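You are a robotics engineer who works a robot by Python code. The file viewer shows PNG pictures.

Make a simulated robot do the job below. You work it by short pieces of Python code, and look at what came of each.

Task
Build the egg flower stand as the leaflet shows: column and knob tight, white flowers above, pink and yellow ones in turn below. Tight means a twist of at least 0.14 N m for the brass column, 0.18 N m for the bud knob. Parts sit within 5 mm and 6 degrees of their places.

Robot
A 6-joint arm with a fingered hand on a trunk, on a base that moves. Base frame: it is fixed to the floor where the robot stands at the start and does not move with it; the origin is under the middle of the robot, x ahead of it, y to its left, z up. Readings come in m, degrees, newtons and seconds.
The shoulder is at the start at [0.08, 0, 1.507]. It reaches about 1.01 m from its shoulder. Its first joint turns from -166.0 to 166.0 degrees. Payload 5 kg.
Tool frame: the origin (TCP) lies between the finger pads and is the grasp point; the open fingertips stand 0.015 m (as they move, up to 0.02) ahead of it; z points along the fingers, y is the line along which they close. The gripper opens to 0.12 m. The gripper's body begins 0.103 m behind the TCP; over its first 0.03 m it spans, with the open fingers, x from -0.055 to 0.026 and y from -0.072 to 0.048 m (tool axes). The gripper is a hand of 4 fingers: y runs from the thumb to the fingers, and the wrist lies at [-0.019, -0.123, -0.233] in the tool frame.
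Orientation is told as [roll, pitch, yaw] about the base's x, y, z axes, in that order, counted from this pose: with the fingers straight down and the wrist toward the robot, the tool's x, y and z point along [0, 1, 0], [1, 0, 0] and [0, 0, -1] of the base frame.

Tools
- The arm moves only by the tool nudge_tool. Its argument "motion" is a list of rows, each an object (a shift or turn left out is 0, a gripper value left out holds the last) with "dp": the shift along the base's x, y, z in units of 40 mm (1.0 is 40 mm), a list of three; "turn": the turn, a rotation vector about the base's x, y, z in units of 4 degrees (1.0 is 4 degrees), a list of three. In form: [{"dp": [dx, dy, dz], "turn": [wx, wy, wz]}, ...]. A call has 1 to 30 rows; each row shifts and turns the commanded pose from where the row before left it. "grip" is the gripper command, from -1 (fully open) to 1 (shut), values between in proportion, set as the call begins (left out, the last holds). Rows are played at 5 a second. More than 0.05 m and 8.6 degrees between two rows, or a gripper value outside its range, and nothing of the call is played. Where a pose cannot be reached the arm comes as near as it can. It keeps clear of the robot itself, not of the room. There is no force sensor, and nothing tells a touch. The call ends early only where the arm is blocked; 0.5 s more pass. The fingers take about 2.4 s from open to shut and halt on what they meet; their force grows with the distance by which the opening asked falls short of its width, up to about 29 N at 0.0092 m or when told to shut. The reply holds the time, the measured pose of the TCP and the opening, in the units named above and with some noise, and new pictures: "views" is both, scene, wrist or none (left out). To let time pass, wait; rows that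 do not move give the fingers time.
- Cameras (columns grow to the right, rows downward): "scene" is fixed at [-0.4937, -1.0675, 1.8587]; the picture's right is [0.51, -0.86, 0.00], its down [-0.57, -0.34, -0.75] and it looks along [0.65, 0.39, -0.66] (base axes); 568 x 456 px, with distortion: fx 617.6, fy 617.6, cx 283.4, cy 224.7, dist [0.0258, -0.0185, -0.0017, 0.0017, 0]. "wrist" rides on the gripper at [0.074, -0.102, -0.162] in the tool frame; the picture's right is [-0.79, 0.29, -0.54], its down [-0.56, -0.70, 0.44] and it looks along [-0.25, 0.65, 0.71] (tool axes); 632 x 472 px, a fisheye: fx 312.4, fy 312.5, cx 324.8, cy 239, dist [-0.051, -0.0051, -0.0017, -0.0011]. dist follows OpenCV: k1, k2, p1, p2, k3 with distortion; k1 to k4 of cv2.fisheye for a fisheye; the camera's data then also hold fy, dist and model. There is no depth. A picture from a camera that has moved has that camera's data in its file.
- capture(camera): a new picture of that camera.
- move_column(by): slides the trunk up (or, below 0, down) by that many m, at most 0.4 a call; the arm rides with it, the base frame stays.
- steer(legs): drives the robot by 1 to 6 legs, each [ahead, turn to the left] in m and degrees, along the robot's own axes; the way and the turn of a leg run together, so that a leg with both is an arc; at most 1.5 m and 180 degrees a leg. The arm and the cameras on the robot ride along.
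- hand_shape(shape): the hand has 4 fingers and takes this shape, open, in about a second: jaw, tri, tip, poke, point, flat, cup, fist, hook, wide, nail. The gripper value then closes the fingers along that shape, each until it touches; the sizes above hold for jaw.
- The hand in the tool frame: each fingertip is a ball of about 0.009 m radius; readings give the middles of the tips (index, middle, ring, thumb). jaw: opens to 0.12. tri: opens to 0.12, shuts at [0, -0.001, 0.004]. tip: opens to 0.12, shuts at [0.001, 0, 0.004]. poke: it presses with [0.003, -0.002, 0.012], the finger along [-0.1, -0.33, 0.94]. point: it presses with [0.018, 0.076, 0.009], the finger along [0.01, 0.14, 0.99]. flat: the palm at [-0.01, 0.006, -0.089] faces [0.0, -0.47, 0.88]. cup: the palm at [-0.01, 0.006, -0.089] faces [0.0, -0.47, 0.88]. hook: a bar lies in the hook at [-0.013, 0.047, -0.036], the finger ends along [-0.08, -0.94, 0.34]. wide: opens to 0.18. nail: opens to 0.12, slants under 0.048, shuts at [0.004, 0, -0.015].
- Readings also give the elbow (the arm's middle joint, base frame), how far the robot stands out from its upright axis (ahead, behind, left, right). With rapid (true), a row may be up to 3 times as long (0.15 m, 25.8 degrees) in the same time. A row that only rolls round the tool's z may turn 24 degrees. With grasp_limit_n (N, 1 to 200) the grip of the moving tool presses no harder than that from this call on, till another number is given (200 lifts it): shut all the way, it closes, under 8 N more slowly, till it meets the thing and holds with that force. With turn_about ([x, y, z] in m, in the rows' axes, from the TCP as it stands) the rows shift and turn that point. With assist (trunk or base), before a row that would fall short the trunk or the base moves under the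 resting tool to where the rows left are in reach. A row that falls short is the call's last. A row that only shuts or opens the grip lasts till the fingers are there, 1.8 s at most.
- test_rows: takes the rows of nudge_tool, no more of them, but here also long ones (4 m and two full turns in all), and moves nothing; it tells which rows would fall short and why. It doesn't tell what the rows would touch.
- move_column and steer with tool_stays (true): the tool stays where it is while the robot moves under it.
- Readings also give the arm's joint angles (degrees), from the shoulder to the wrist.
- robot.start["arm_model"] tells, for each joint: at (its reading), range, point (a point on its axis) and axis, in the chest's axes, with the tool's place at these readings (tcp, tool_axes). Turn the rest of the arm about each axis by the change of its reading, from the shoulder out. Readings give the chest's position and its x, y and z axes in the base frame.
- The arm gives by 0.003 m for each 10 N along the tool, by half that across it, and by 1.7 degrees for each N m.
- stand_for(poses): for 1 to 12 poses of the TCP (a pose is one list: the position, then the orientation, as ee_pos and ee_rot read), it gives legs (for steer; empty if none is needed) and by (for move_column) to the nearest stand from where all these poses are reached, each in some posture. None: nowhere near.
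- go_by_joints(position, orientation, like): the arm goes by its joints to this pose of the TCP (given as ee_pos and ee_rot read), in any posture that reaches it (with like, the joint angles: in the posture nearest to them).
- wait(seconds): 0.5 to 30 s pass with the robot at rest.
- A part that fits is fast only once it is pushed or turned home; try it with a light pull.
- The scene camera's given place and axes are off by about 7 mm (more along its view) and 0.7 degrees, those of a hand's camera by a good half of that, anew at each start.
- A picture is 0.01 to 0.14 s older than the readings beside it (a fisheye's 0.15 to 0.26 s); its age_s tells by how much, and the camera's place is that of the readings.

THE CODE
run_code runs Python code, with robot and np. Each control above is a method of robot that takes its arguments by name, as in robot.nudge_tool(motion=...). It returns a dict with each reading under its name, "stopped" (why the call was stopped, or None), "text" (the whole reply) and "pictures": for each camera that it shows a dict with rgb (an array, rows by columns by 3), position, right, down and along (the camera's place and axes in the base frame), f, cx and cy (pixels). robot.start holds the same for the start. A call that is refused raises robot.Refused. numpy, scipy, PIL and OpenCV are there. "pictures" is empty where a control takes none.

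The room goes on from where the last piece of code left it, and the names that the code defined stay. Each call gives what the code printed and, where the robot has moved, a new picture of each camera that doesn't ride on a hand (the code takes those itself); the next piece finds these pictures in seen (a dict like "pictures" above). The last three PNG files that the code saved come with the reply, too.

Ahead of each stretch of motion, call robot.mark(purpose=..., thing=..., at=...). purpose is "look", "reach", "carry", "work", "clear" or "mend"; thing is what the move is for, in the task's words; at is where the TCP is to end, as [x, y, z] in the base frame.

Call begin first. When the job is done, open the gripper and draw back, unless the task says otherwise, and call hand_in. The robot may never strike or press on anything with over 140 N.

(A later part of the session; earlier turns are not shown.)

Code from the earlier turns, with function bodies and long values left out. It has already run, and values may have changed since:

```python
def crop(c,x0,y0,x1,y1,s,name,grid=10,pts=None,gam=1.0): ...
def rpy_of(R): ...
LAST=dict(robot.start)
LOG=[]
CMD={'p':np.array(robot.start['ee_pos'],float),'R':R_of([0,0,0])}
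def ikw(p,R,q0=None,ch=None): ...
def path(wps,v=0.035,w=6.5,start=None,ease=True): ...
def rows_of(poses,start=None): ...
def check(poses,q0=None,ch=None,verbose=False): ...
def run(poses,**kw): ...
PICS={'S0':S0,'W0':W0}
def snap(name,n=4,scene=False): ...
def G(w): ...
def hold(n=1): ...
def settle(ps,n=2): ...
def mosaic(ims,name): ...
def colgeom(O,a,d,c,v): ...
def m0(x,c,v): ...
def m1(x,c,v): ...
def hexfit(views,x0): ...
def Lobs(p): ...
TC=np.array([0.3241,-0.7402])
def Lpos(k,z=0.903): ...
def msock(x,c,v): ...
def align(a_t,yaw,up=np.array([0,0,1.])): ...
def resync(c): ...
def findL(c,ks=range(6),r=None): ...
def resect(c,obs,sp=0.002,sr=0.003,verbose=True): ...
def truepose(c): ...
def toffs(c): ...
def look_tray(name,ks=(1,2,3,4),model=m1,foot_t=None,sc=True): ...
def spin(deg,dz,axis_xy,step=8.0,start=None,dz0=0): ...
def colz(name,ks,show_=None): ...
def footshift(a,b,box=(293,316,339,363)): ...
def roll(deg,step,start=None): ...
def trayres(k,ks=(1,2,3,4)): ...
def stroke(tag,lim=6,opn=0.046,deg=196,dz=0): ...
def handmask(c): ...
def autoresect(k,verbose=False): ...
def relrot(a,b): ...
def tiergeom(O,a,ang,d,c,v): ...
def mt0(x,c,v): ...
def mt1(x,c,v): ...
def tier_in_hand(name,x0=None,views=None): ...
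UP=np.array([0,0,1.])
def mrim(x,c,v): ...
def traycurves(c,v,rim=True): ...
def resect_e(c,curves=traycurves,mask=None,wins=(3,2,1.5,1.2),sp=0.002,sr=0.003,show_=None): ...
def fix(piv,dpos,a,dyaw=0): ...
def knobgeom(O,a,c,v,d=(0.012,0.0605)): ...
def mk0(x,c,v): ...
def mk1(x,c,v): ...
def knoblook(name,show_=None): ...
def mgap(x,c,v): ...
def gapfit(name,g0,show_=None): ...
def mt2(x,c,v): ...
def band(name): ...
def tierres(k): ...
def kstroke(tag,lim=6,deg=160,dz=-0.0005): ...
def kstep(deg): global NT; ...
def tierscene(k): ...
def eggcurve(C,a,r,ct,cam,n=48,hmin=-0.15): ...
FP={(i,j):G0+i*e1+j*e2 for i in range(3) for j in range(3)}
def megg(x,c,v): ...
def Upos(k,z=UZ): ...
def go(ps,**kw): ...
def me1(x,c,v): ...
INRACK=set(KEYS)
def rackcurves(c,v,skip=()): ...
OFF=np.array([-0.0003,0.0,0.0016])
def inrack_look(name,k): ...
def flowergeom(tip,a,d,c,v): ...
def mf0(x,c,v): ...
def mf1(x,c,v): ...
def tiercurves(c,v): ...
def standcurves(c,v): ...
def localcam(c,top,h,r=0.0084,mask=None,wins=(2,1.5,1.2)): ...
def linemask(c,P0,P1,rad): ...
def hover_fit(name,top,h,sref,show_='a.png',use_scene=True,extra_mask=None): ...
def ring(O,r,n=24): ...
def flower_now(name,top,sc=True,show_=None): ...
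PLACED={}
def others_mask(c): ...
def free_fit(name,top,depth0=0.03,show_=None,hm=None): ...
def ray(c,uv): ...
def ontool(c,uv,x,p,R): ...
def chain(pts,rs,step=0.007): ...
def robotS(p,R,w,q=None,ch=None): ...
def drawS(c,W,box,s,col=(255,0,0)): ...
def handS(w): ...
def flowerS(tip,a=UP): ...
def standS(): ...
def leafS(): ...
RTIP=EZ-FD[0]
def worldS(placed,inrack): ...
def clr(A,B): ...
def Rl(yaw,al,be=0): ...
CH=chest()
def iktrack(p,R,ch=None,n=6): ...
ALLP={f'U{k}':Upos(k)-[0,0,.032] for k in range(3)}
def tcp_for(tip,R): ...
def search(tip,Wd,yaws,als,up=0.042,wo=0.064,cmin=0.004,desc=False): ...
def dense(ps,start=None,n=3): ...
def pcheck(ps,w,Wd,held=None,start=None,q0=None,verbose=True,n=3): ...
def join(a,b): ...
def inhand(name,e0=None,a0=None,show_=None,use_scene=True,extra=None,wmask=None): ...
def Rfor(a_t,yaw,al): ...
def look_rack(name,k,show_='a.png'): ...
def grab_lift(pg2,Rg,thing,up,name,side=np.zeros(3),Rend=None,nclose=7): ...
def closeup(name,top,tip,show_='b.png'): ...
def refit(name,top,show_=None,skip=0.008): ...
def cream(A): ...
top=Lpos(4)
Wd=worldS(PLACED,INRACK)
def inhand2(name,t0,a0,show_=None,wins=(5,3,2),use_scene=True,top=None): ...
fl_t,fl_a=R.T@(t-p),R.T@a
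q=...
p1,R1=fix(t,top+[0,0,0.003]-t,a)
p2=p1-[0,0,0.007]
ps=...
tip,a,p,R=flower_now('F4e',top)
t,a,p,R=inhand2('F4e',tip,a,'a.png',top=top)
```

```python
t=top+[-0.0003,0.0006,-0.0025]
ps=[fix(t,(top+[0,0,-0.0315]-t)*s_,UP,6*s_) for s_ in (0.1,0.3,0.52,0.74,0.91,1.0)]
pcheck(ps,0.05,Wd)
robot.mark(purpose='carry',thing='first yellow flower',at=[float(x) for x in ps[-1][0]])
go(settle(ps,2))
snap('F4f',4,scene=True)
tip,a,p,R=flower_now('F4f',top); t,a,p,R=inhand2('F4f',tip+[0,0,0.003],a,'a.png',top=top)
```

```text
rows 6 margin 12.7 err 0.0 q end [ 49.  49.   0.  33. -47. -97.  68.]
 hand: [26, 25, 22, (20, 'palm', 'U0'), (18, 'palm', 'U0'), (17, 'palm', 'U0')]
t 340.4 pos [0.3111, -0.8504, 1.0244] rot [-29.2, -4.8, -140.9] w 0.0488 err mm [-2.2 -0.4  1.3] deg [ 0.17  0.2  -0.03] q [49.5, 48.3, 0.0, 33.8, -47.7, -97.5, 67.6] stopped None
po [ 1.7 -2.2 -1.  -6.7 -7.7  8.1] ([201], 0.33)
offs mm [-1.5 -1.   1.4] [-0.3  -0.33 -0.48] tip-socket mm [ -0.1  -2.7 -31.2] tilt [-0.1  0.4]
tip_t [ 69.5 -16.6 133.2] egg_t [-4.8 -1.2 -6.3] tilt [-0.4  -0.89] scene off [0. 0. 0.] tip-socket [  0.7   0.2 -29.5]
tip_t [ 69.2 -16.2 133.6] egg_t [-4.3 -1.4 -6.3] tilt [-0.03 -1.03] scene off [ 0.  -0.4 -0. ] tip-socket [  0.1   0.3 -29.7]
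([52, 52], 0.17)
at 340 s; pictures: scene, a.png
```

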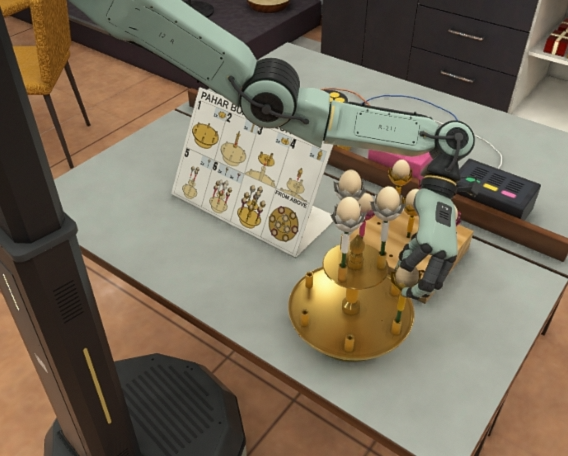

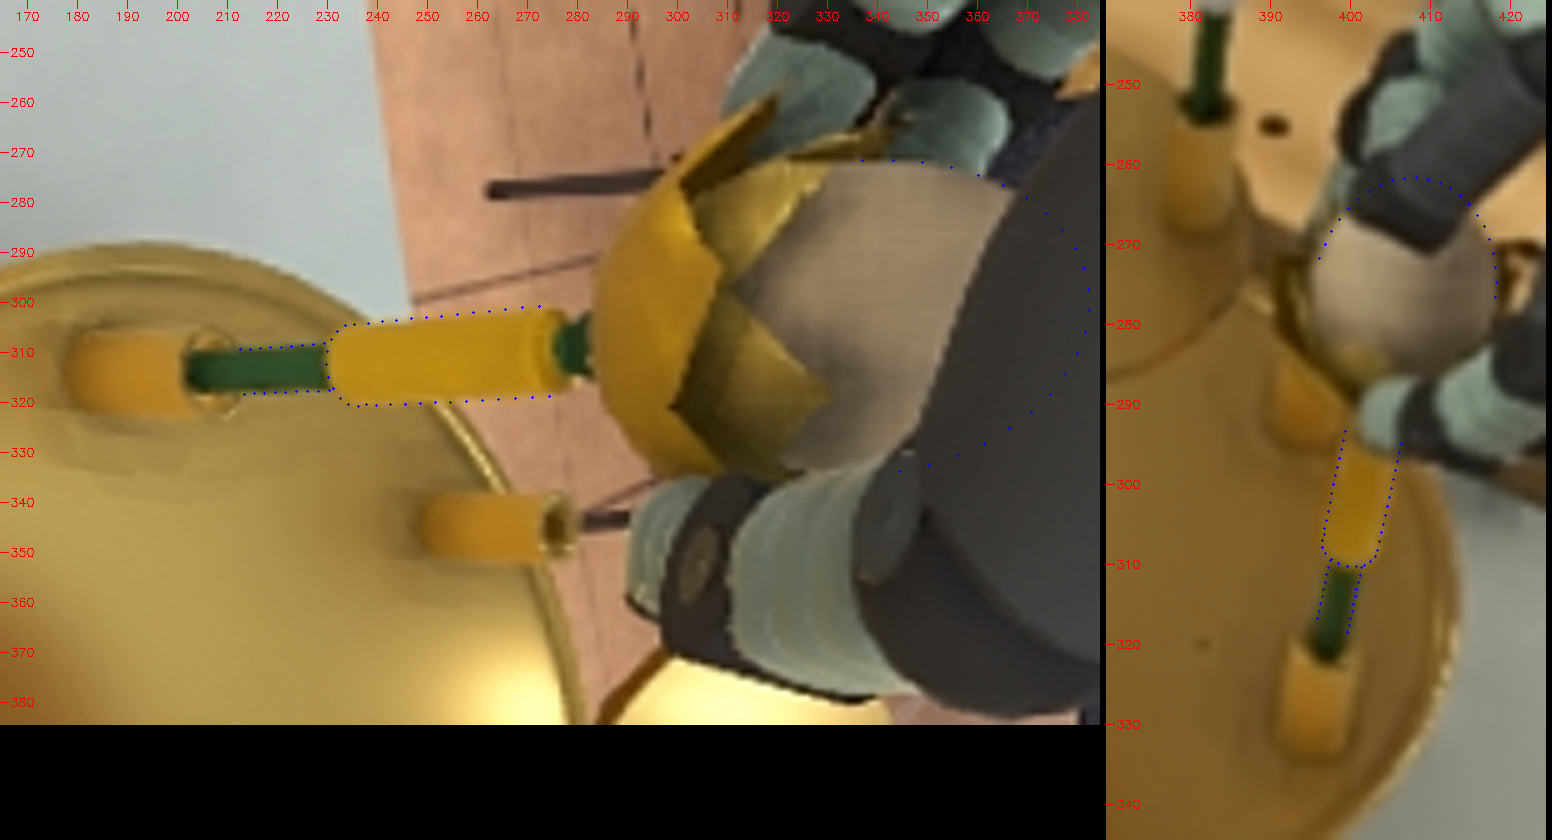

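```python
robot.mark(purpose='clear',thing='first yellow flower',at=[float(x) for x in CMD['p']])
run(hold(3),grip=G(0.067))
snap('F4g',4,scene=True)
def seated(name,top,show_='a.png'):
    x=free_fit(name,top,0.032,None)
    a=np.array([x[1],x[2],1.]); return inhand2(name,top-[0,0,0.012]-a*(x[0]-0.012),a,show_,wins=(3,2),top=top)
t,a,p,R=seated('F4g',top)
```

```text
t 342.2 pos [0.3111, -0.8502, 1.0242] rot [-29.2, -4.8, -140.9] w 0.0659 err mm [-2.2 -0.2  1.1] deg [ 0.17  0.2  -0.03] q [49.5, 48.3, 0.0, 33.8, -47.6, -97.5, 67.6] stopped None
po [ 0.5 -2.1 -0.5 -7.8 -5.   5.3] ([209], 0.27)
depth mm 30.9 tilt [-0.7  0.7] sd [0.0011 0.0188 0.0052] ([44], 0.3)
tip_t [ 70.  -15.3 134.4] egg_t [-7.4 -2.  -3.6] tilt [-0.49  0.3 ] scene off [0. 0. 0.] tip-socket [ -0.8   0.6 -31.6]
tip_t [ 69.7 -15.6 132.7] egg_t [-6.6 -3.4 -6. ] tilt [0.12 0.21] scene off [ 0.1 -1.1  0.1] tip-socket [ -0.1   0.3 -30. ]
([50, 53], 0.22)
at 342 s; pictures: scene, a.png
```

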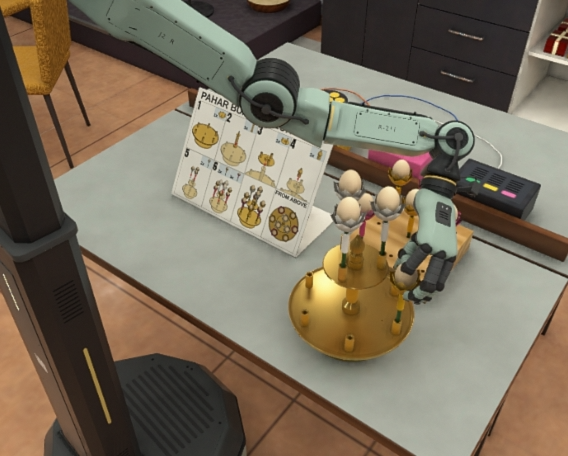

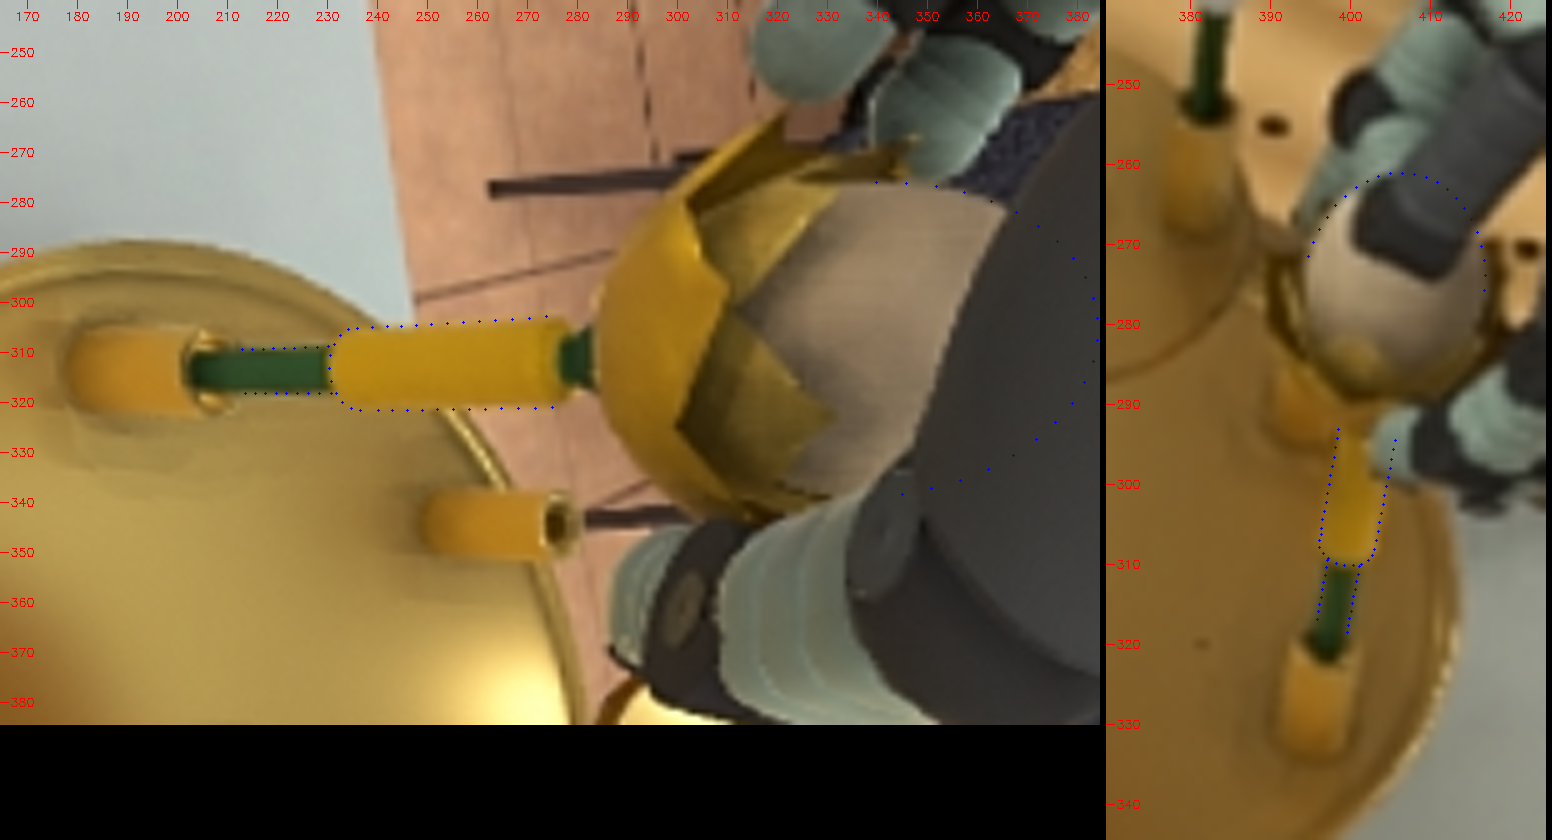

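```python
PLACED['L4']=Lpos(4)-[0,0,0.03]
for i in range(6): ALLP[f'L{i}']=Lpos(i)-[0,0,0.03]
k=(0,0); AL=11; Rg=Rl(-82,AL); pg=tcp_for(np.r_[FP[k],RTIP],Rg)-OFF+[0.0005,0,0]; print(pg)
p0=CMD['p'].copy(); R0=CMD['R'].copy()
pre=pg+[0,0,0.055]
ps=path([(p0-0.03*R0[:,2]+[0,0,0.004],R0),(p0-0.055*R0[:,2]+[0.012,-0.008,0.012],Rl(-137,-27)),(np.array([0.45,-0.85,1.115]),Rl(-115,-17)),(np.array([0.52,-0.74,1.10]),Rl(-93,2)),(pre+[0,-0.008,0.03],Rl(-84,AL)),(pre,Rg)],v=0.04)
ps=join(ps,path([(pg,Rg)],v=0.016,start=ps[-1]))
Wd=worldS(PLACED,INRACK-{k})
q=pcheck(ps,0.067,Wd)
f=flowerS(np.r_[FP[k],RTIP]); print([round(clr(robotS(p+OFF,R,0.068),(f,np.array(['f']*len(f))))[0]*1000) for p,R in ps[-6:]])
ht=(Rg.T@(np.r_[FP[k],RTIP]-pg-OFF),Rg.T@UP)
pl_=pg+[0,0,0.105]
ps2=path([(pl_,Rg)],start=(pg,Rg)); q=pcheck(ps2,0.049,Wd,held=ht,start=(pg,Rg),q0=q)
top=Lpos(3); Rh=Rl(-75,AL); ph=top+[0,0,0.007]-Rh@ht[0]-OFF; print(ph)
def pol(r,az,z): return np.r_[TC+r*np.array([np.cos(np.radians(az)),np.sin(np.radians(az))]),z]
ps3=path([(pol(0.19,50,1.08),Rl(-72,AL)),(pol(0.185,90,1.08),Rl(-80,AL)),(pol(0.175,130,1.08),Rl(-92,AL)),(pol(0.155,170,1.078),Rl(-88,AL)),(pol(0.13,197,1.072),Rl(-78,AL)),(ph,Rh)],v=0.033,start=ps2[-1]); q=pcheck(ps3,0.049,Wd,held=ht,start=ps2[-1],q0=q)
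pe=ph-[0,0,0.037]; ps4=path([(pe,Rh)],v=0.01,start=ps3[-1]); q=pcheck(ps4,0.067,Wd,start=ps3[-1],q0=q)
print(check(ps3,q0=check(ps+ps2)[2][-1])[2].round(0))
```

```text
[ 0.5329 -0.6656  0.9649]
rows 19 margin 14.1 err 0.0 q end [ 36.   4.   0. 100. -11. -67.  36.]
 hand: [(2, 'thumb', 'L4'), (10, 'thumb', 'L4'), 32, 37, 40, 50, 61, 68, 72, 78, 85, 87, 76, 63, 51, 41, 34, 28, 26]
[40, 26, 15, 8, 5, 4]
rows 4 margin 31.2 err 0.0 q end [ 36.   8.   0. 113. -10. -84.  32.]
 hand: [33, 43, 64, 73]
 flower: [54, 57, 70, 78]
[ 0.2264 -0.7839  1.0641]
rows 19 margin 5.0 err 0.0 q end [ 83.  13.   0. 105.  22. -86. -15.]
 hand: [68, 52, 40, 32, 30, 36, 38, 46, 52, 61, 57, 54, 52, 52, 57, 63, 62, 39, 25]
 flower: [85, 81, 72, 73, 82, 78, 73, 73, 76, 84, 84, 69, 58, 55, 58, 64, 42, (16, 'stand'), (7, 'stand')]
rows 5 margin 29.1 err 0.0 q end [ 83.  11.   0. 101.  23. -81. -17.]
 hand: [26, 26, 25, 26, 25]
[[ 36.   5.   0. 116.  -9. -84.  30.]
 [ 38.   2.   0. 122.  -6. -85.  26.]
 [ 41.  -2.   0. 126.  -3. -86.  22.]
 [ 45.  -6.   0. 131.   1. -86.  16.]
 [ 48. -10.   0. 134.   2. -86.  15.]
 [ 52. -14.   0. 137.   3. -85.  13.]
 [ 57. -17.   0. 140.   5. -85.  11.]
 [ 64. -19.   0. 142.   8. -85.   7.]
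 [ 71. -20.   0. 142.  11. -85.   3.]
 [ 78. -18.   0. 141.  13. -86.   0.]
 [ 83. -16.   0. 139.  14. -87.  -2.]
 [ 87. -13.   0. 136.  15. -88.  -2.]
 [ 89.  -8.   0. 132.  17. -89.  -5.]
 [ 90.  -3.   0. 127.  18. -90.  -7.]
 [ 90.   1.   0. 122.  19. -89.  -8.]
 [ 89.   6.   0. 116.  20. -89. -10.]
 [ 88.  10.   0. 110.  21. -88. -12.]
 [ 85.  13.   0. 106.  22. -87. -15.]
 [ 83.  13.   0. 105.  22. -86. -15.]]
at 342 s; pictures: none, as the robot has not moved
```

```python
robot.mark(purpose='reach',thing='first pink flower',at=[float(x) for x in pg])
go(settle(ps,2))
def cream(A): return (A[...,0]>100)&(A[...,2]>0.5*A[...,0])&(A[...,1]>0.72*A[...,0])&(A[...,0]>A[...,2]+8)
x,p,R=look_rack('F5a',k)
```

```text
t 346.6 pos [0.5326, -0.6653, 0.9672] rot [10.7, -0.2, -81.9] w 0.0659 err mm [-0.3  0.3  2.3] deg [-0.24  0.27  0.1 ] q [35.7, 3.5, 0.0, 100.2, -11.5, -66.8, 35.6] stopped None
po [-0.5  0.4  2.4  1.8  0.6 -1.1] ([77], 0.14)
[ 0.5322 -0.6661  0.9653] (array([-0.0006, -0.0005,  0.0005]), array([-0.3422,  0.0833,  0.2086]))
  egg [ 0.5328 -0.6655  0.9696] in tool mm [ 1.4 -0.5 -4. ] ([0], 0.0)
  tips radial [0.0441 0.0444 0.0436] above equator [-0.0068 -0.0103 -0.0075]
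at 347 s; pictures: scene, a.png
```

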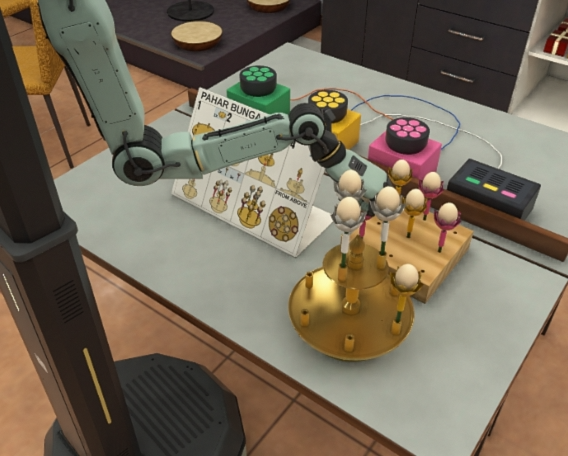

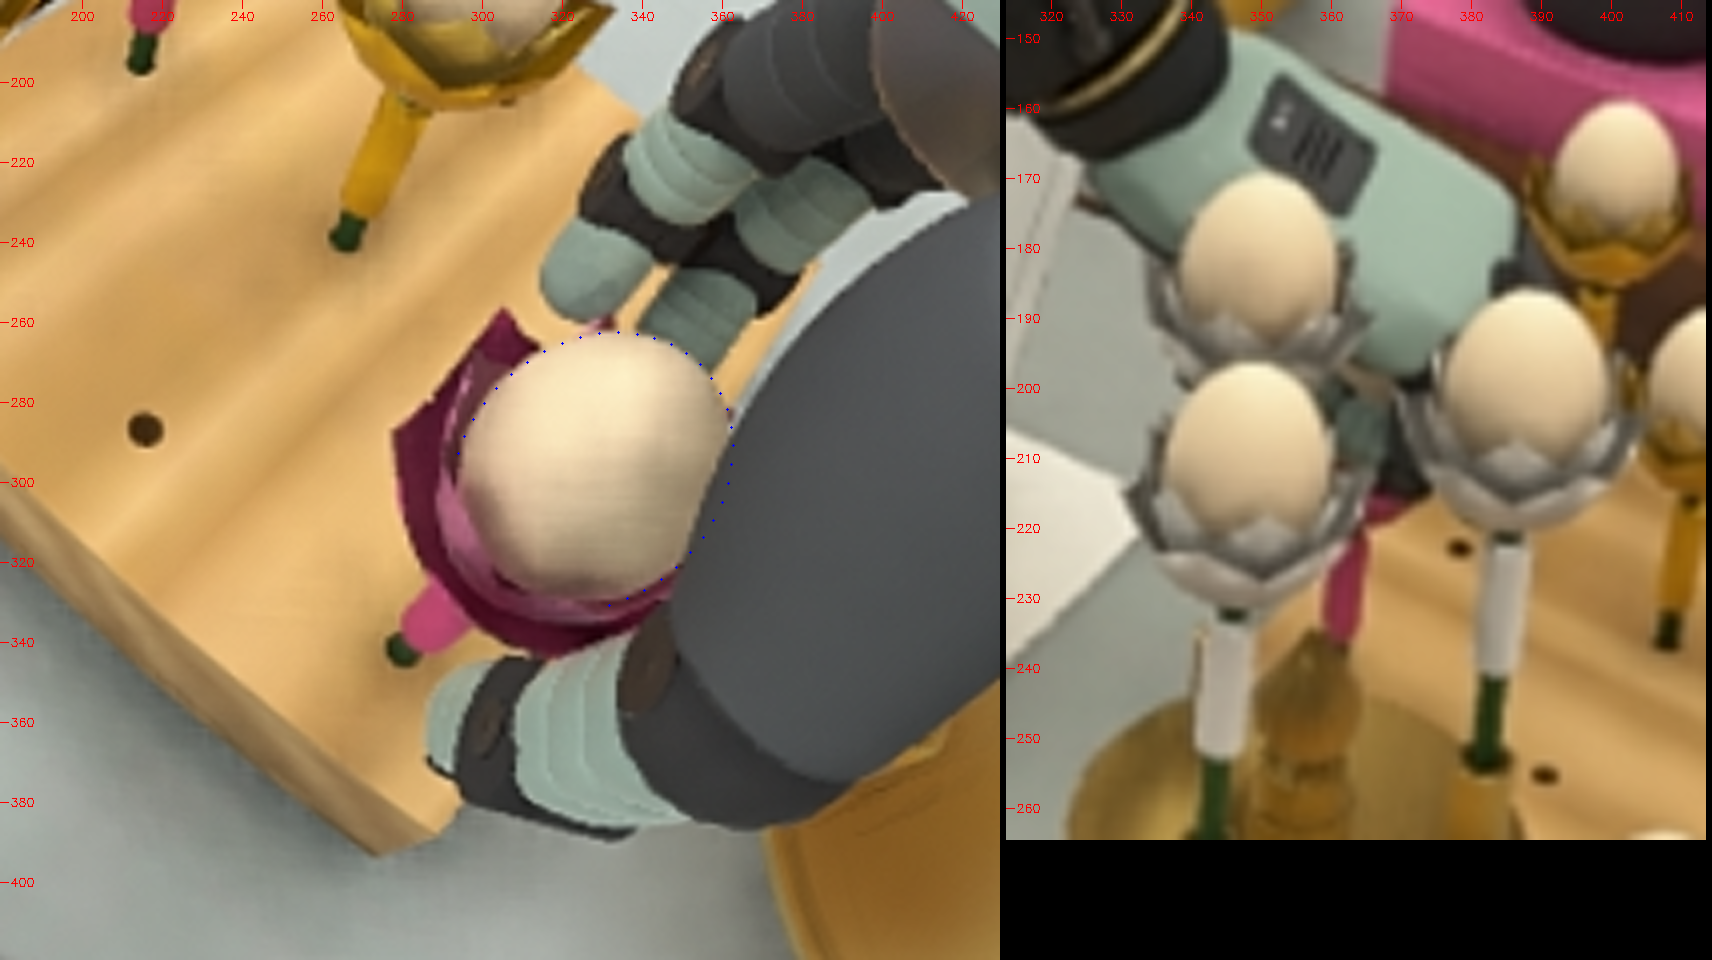

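```python
pg2=pg+[0.0008,0.0004,0.001]
def grab(pg2,Rg,thing,nclose=7):
    robot.mark(purpose='reach',thing=thing,at=[float(x) for x in pg2])
    run([(pg2,Rg)]*nclose,grip=1.0,grasp_limit_n=12)
    print(LAST['fingertips']); assert 0.043<LAST['gripper_width']<0.053
fl_t,fl_a=Rg.T@(np.r_[FP[k],RTIP]-pg2-[-0.0006,-0.0005,0.0005]),Rg.T@UP
top=Lpos(3); Rh=Rl(-75,AL); ph=top+[0,0,0.009]-Rh@fl_t-OFF
ps=path([(pg2+[0,0,0.05],Rg)],v=0.014,start=(pg2,Rg))[:-1]
ps=ps+path([(pg2+[-0.004,0.004,0.085],Rg),(pol(0.18,48,1.08),Rl(-78,AL)),(pol(0.165,90,1.082),Rl(-84,AL)),(pol(0.158,130,1.08),Rl(-92,AL)),(pol(0.147,168,1.078),Rl(-88,AL)),(pol(0.125,195,1.072),Rl(-78,AL)),(ph,Rh)],v=0.028,start=ps[-1])
q=pcheck(ps,0.049,Wd,held=(fl_t,fl_a))
print(robot.test_rows(motion=rows_of(ps[:30]))['text'][:200],len(ps))
```

```text
rows 26 margin 6.6 err 0.0 q end [ 83.  13.   0. 105.  22. -86. -15.]
 hand: [32, 35, 40, 46, 55, 68, 58, 43, 30, 22, 21, 21, 21, 26, 30, 40, 42, 39, 38, 39, 43, 50, 56, 55, 36, 25]
 flower: [54, 54, 56, 59, 64, 74, 88, 84, 81, 83, 81, 68, 59, 57, 58, 64, 75, 63, 52, 46, 46, 53, 54, 37, (16, 'stand'), (9, 'stand')]
every row is in reach
fingertips at the last pose, as now bent (base frame): [[0.247, -0.822, 1.064], [0.226, -0.827, 1.061], [0.179, -0.788, 1.125], [0.214, -0.741, 1.064]] 26
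at 347 s; pictures: scene
```

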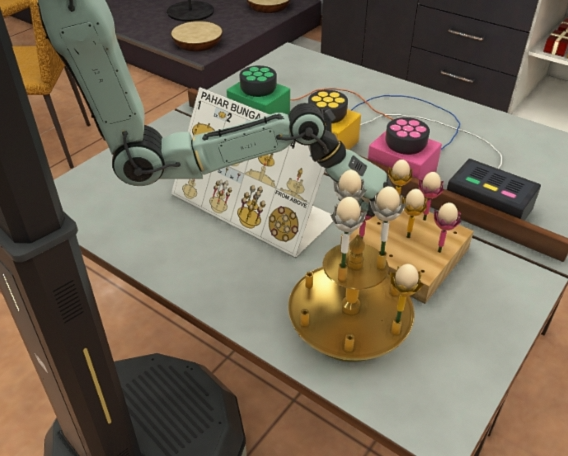

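```python
ps=path([(pg2+[0,0,0.05],Rg)],v=0.014,start=(pg2,Rg))[:-1]
ps=ps+path([(pg2+[-0.004,0.004,0.085],Rg),(pol(0.19,48,1.08),Rl(-76,AL)),(pol(0.173,90,1.08),Rl(-82,AL)),(pol(0.158,130,1.08),Rl(-92,AL)),(pol(0.145,168,1.078),Rl(-88,AL)),(pol(0.123,195,1.072),Rl(-78,AL)),(ph,Rh)],v=0.028,start=ps[-1])
q=pcheck(ps,0.049,Wd,held=(fl_t,fl_a))
grab(pg2,Rg,'first pink flower')
robot.mark(purpose='carry',thing='first pink flower',at=[float(x) for x in ph])
go(settle(ps,3)); INRACK.discard(k)
snap('F5c',4,scene=True)
tip,a,p,R=flower_now('F5c',top); t,a,p,R=inhand2('F5c',tip,a,'a.png',top=top); closeup('F5c',top,t)
```

```text
rows 27 margin 6.2 err 0.0 q end [ 83.  13.   0. 105.  22. -86. -15.]
 hand: [32, 35, 40, 46, 54, 67, 61, 49, 40, 33, 29, 30, 29, 30, 36, 41, 49, 44, 39, 37, 38, 42, 49, 54, 53, 36, 25]
 flower: [54, 54, 56, 59, 64, 74, 87, 81, 74, 74, 81, 80, 68, 63, 63, 66, 72, 77, 62, 50, 45, 46, 52, 52, 36, (16, 'stand'), (9, 'stand')]
t 348.5 pos [0.5315, -0.6635, 0.9678] rot [10.7, -0.2, -81.9] w 0.0513 err mm [-2.2  1.7  1.9] deg [-0.24  0.27  0.1 ] q [35.7, 3.4, 0.0, 100.4, -11.5, -67.0, 35.6] stopped None
[[0.0108, 0.035, 0.0058], [-0.0109, 0.0339, 0.0037], [-0.0327, -0.0069, -0.0744], [0.0001, -0.0369, 0.0026]]
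t 354.8 pos [0.224, -0.7838, 1.0659] rot [11.0, 0.0, -75.1] w 0.051 err mm [-2.9  0.1 -0.1] deg [-0.   0.  -0.1] q [83.3, 13.2, 0.0, 104.9, 22.5, -86.3, -14.7] stopped None
po [-2.8  0.5  0.3 -3.7 -0.3  0. ] ([273], 0.23)
offs mm [ 0.1 -1.2 -1.3] [ 0.09 -0.14 -0.1 ] tip-socket mm [ 0.8 -0.9  6.1] tilt [-0.1 -0.1]
tip_t [-27.8   1.1 153. ] egg_t [ 1.1 -0.1 -3.1] tilt [-0.74  0.19] scene off [0. 0. 0.] tip-socket [ 3.1 -1.6  6.2]
tip_t [-27.7   1.  152.3] egg_t [ 1.4 -0.7 -3.8] tilt [-0.72  0.41] scene off [0.1 0.1 0.1] tip-socket [ 3.1 -1.6  6.9]
([57, 77], 0.17)
wrist: socket, tip, tip foot [[268.8, 355.95], [268.81, 351.84], [267.43, 353.18]] 
scene: [[349.25, 337.34], [350.96, 334.33], [350.71, 336.59]]
wrist px per mm x,y,z [[-0.71, -0.56], [-0.51, 0.64], [0.2, -0.18]]
scene px per mm x,y,z [[0.23, -0.35], [-0.46, -0.21], [0.04, -0.33]]
at 355 s; pictures: scene, a.png, b.png
```

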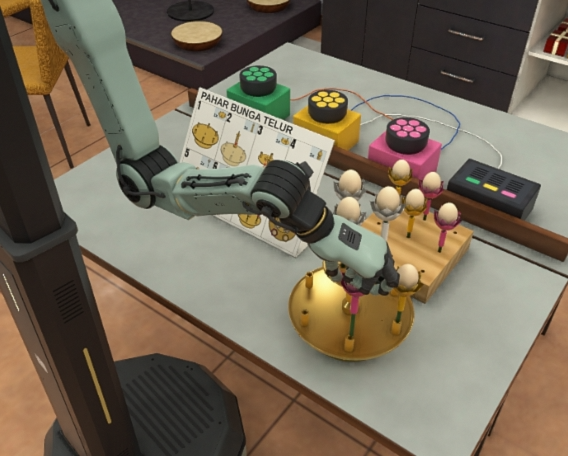

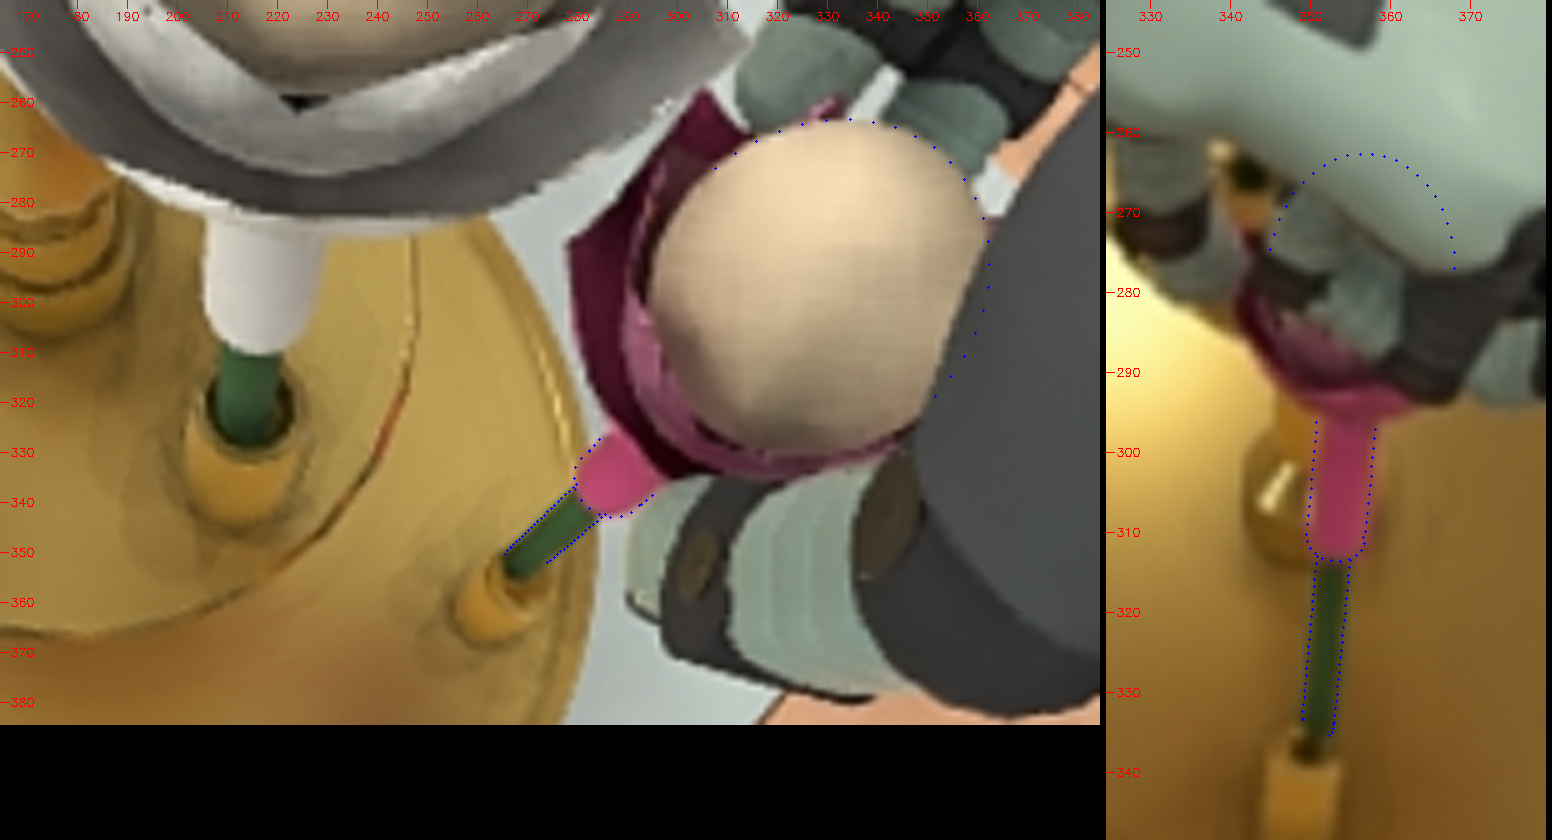

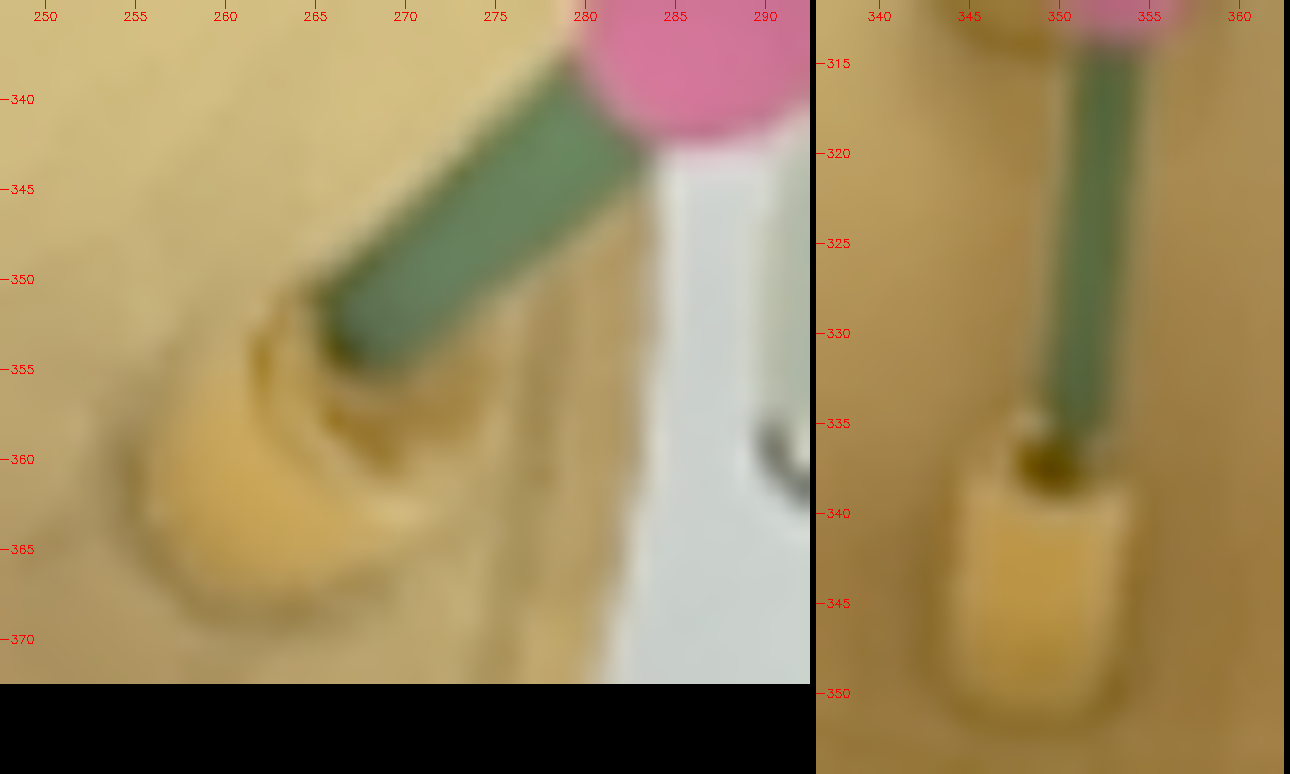

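```python
def dip(t,a,top,thing,depth=0.005,name=None):
    p1,R1=fix(t,top+[0,0,0.003]-t,a); p2=p1-[0,0,0.003+depth]
    ps=path([(p1,R1)],v=0.0035,w=1,ease=False)+[(p1-[0,0,0.0008],R1)]+path([(p2,R1)],v=0.0042,start=(p1-[0,0,0.0008],R1),ease=False)
    robot.mark(purpose='carry',thing=thing,at=[float(x) for x in p2-[0,0,0.03-depth]])
    go(settle(ps,2)); snap(name,4,scene=True)
    tip,a,p,R=flower_now(name,top); t,a,p,R=inhand2(name,tip,a,'a.png',top=top); closeup(name,top,t); return t,a,p,R
fl_t,fl_a=R.T@(t-p),R.T@a
t,a,p,R=dip(t+[-0.0002,0.0002,0],a,top,'first pink flower',name='F5d')
```

```text
t 356.3 pos [0.2252, -0.7845, 1.0547] rot [10.5, 0.3, -75.1] w 0.051 err mm [-0.8 -0.9  0.6] deg [-0.25 -0.16 -0.1 ] q [83.0, 12.8, 0.0, 103.9, 21.8, -85.1, -15.3] stopped None
po [-1.6  0.2  0.5 -1.4  0.6 -0.6] ([258], 0.22)
offs mm [ 0.7 -0.8  0.4] [-0.14 -0.21 -0.11] tip-socket mm [ 1.  -0.5 -3.3] tilt [-0.1  0.2]
tip_t [-27.9   1.  152.1] egg_t [ 1.4 -0.8 -3.9] tilt [-0.    0.29] scene off [0. 0. 0.] tip-socket [ 0.8 -0.6 -3.1]
tip_t [-27.8   0.9 152.2] egg_t [ 1.4 -0.7 -3.8] tilt [-0.02  0.18] scene off [ 0.1 -0.1  0.1] tip-socket [ 0.8 -0.4 -3.2]
([43, 63], 0.14)
wrist: socket, tip, tip foot [[269.92, 352.1], [268.91, 351.98], [269.59, 351.37]] 
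scene: [[349.25, 337.34], [349.51, 338.2], [349.63, 337.16]]
wrist px per mm x,y,z [[-0.72, -0.58], [-0.53, 0.66], [0.21, -0.19]]
scene px per mm x,y,z [[0.23, -0.35], [-0.46, -0.21], [0.04, -0.33]]
at 356 s; pictures: scene, a.png, b.png
```

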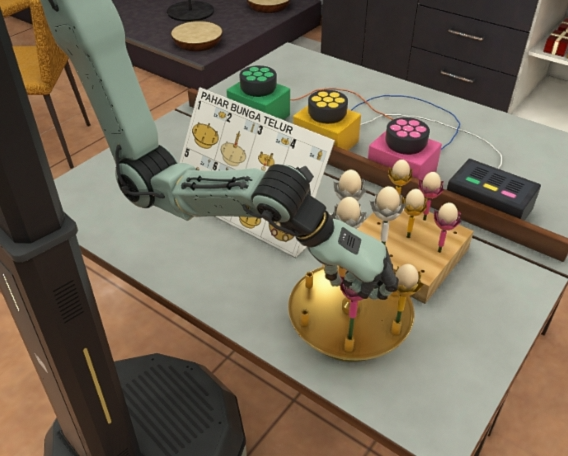

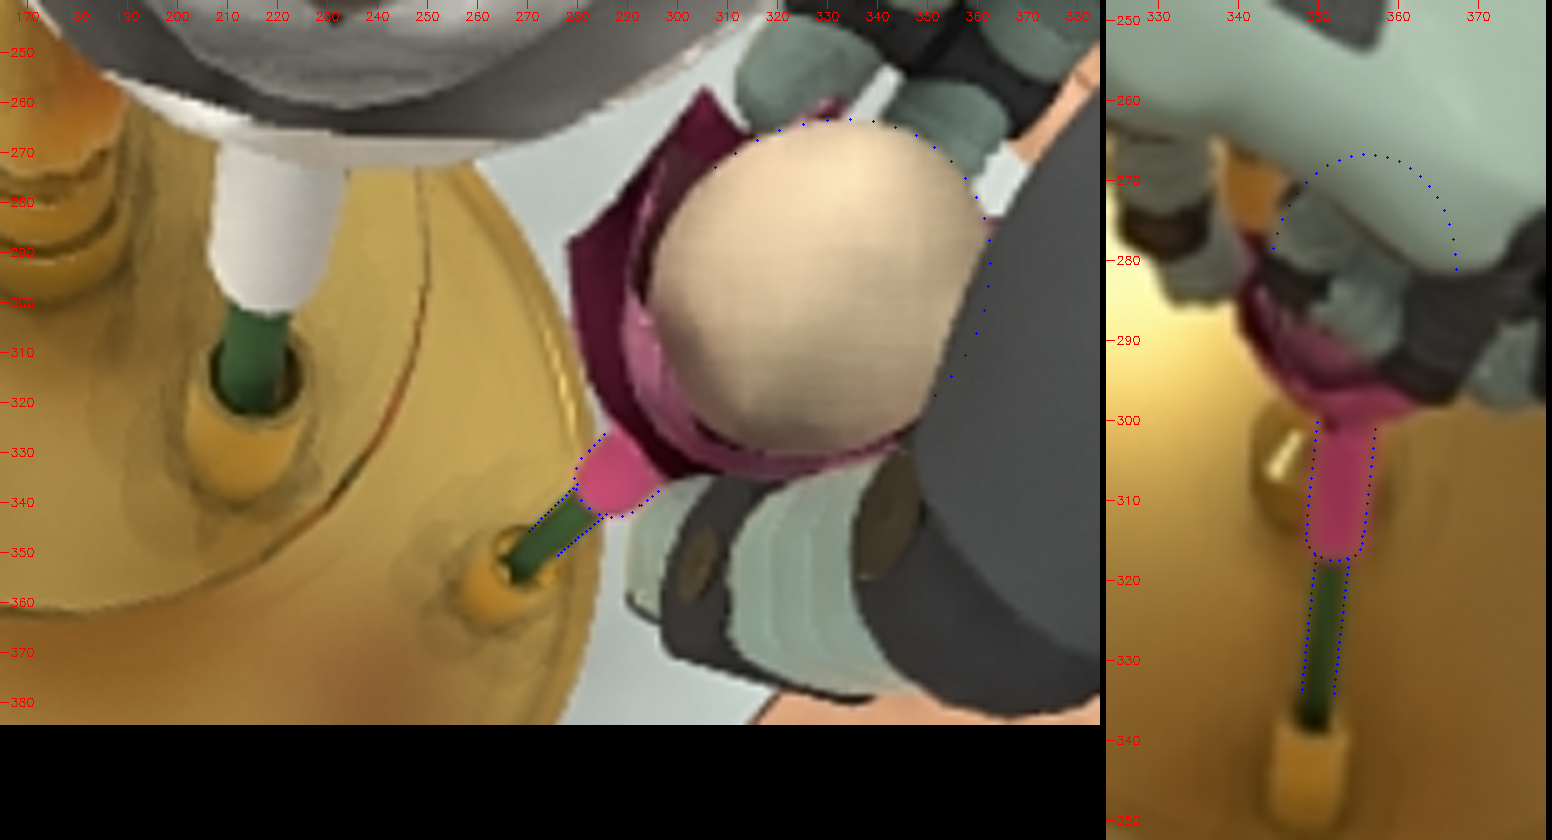

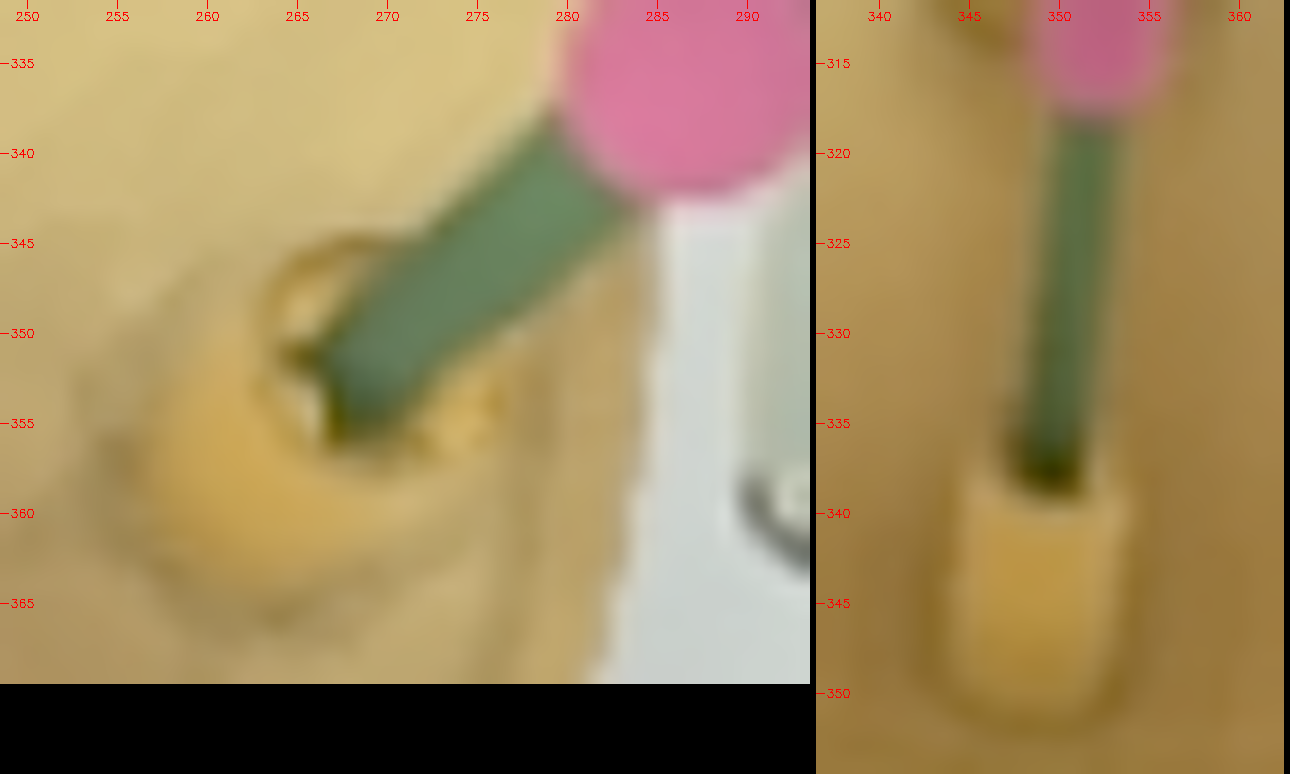

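```python
def sink(t,top,thing,name,depth=0.032,dyaw=0,wo=0.066):
    d=top+[0,0,-depth]-t; d[:2]*=0.7
    ps=[fix(t,d*s_,UP,dyaw*s_) for s_ in (0.1,0.3,0.52,0.74,0.91,1.0)]
    pcheck(ps,wo,worldS(PLACED,INRACK))
    robot.mark(purpose='carry',thing=thing,at=[float(x) for x in ps[-1][0]])
    go(settle(ps,1)); snap(name+'0',4,scene=True)
    robot.mark(purpose='clear',thing=thing,at=[float(x) for x in CMD['p']])
    run(hold(3),grip=G(wo)); snap(name,4,scene=True)
    print('held:'); seated(name+'0',top,None); print('free:')
    return seated(name,top)
t,a,p,R=sink(t,top,'first pink flower','F5g')
```

```text
rows 6 margin 30.0 err 0.0 q end [ 83.  11.   0. 101.  22. -81. -17.]
 hand: [25, 25, 25, 25, 26, 25]
t 358.2 pos [0.2227, -0.7846, 1.0267] rot [10.4, 0.8, -75.1] w 0.0374 err mm [-2.7 -1.3  1.4] deg [ 0.21  0.07 -0.1 ] q [83.2, 11.5, 0.0, 100.4, 21.8, -81.2, -17.2] stopped None
t 360.1 pos [0.2228, -0.7847, 1.0272] rot [10.4, 0.7, -75.1] w 0.066 err mm [-2.6 -1.4  1.9] deg [ 0.11  0.04 -0.1 ] q [83.2, 11.5, 0.0, 100.5, 21.8, -81.2, -17.1] stopped None
held:
po [-2.7 -0.3  1.5 -1.7  1.9  1.4] ([280], 0.24)
depth mm 32.4 tilt [0.1 0. ] sd [0.0013 0.0044 0.0086] ([14], 0.18)
tip_t [-26.1   4.1 151.4] egg_t [ 1.9  1.  -4.9] tilt [-0.26  0.22] scene off [0. 0. 0.] tip-socket [  0.4  -0.5 -32.6]
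tip_t [-26.8   4.9 152.4] egg_t [ 1.5  1.6 -3.8] tilt [-0.18  0.32] scene off [-0.  -0.1 -0. ] tip-socket [  0.1  -1.4 -33.8]
([12, 34], 0.14)
free:
po [-2.7 -0.6  1.3 -2.9  2.4  0.5] ([262], 0.22)
depth mm 29.7 tilt [-1.9 -0.5] sd [0.0019 0.0039 0.0141] ([28], 0.22)
tip_t [-26.1   4.4 149.9] egg_t [-1.3  0.6 -6.8] tilt [-1.39  0.19] scene off [0. 0. 0.] tip-socket [  0.1  -1.  -30.5]
tip_t [-26.1   4.3 150. ] egg_t [-1.5  0.7 -6.8] tilt [-1.45  0.11] scene off [ 0.1 -0.1  0.1] tip-socket [  0.1  -1.  -30.5]
([26, 44], 0.19)
at 360 s; pictures: scene, a.png
```

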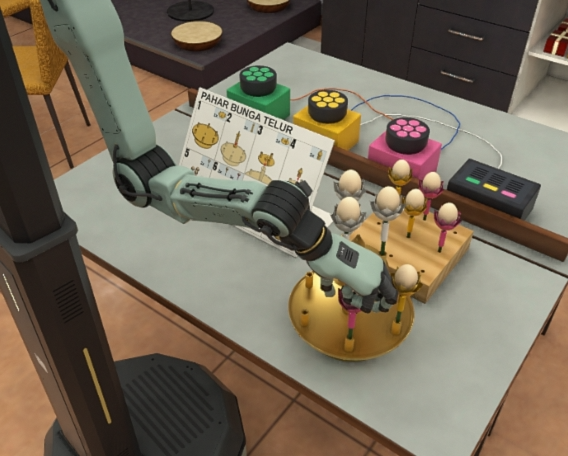

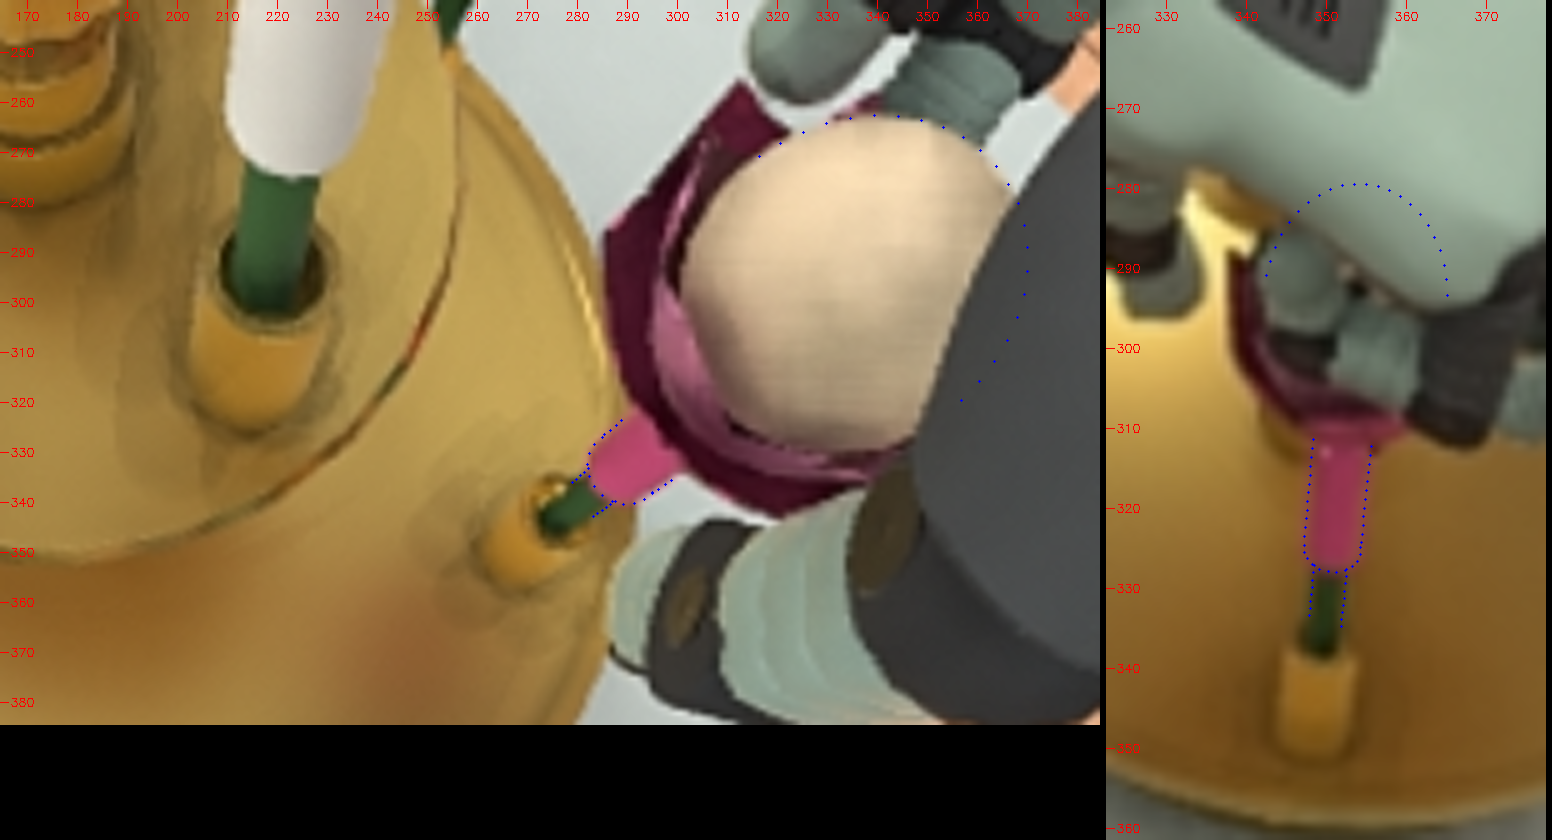

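```python
mosaic([crop(PICS[n],230,220,400,390,4,None) for n in ('F5d','F5g0','F5g')],'a.png')
mosaic([crop(PICS[n+'s'],315,255,395,360,6,None) for n in ('F5d','F5g0','F5g')],'b.png')
print([l['fingertips'] for l in LOG[-3:]])
print(trayres('f1ls',(1,2)),trayres('F5gs',(1,2)))
```

```text
[[[0.0104, 0.0347, 0.0054], [-0.0109, 0.0339, 0.0037], [-0.0335, -0.0043, -0.0772], [0.0001, -0.0369, 0.0026]], [[0.0109, 0.0252, 0.0041], [-0.0105, 0.0231, 0.0027], [-0.0335, -0.0043, -0.0772], [0.0001, -0.0243, 0.0018]], [[0.0123, 0.0416, 0.0048], [-0.0114, 0.0421, 0.0054], [-0.0333, -0.0083, -0.0651], [-0.0004, -0.0444, 0.0031]]]
{1: [0.0, -0.2], 2: [0.0, -0.1]} {1: [0.0, -0.2], 2: [-0.0, -0.1]}
at 360 s; pictures: b.png
```

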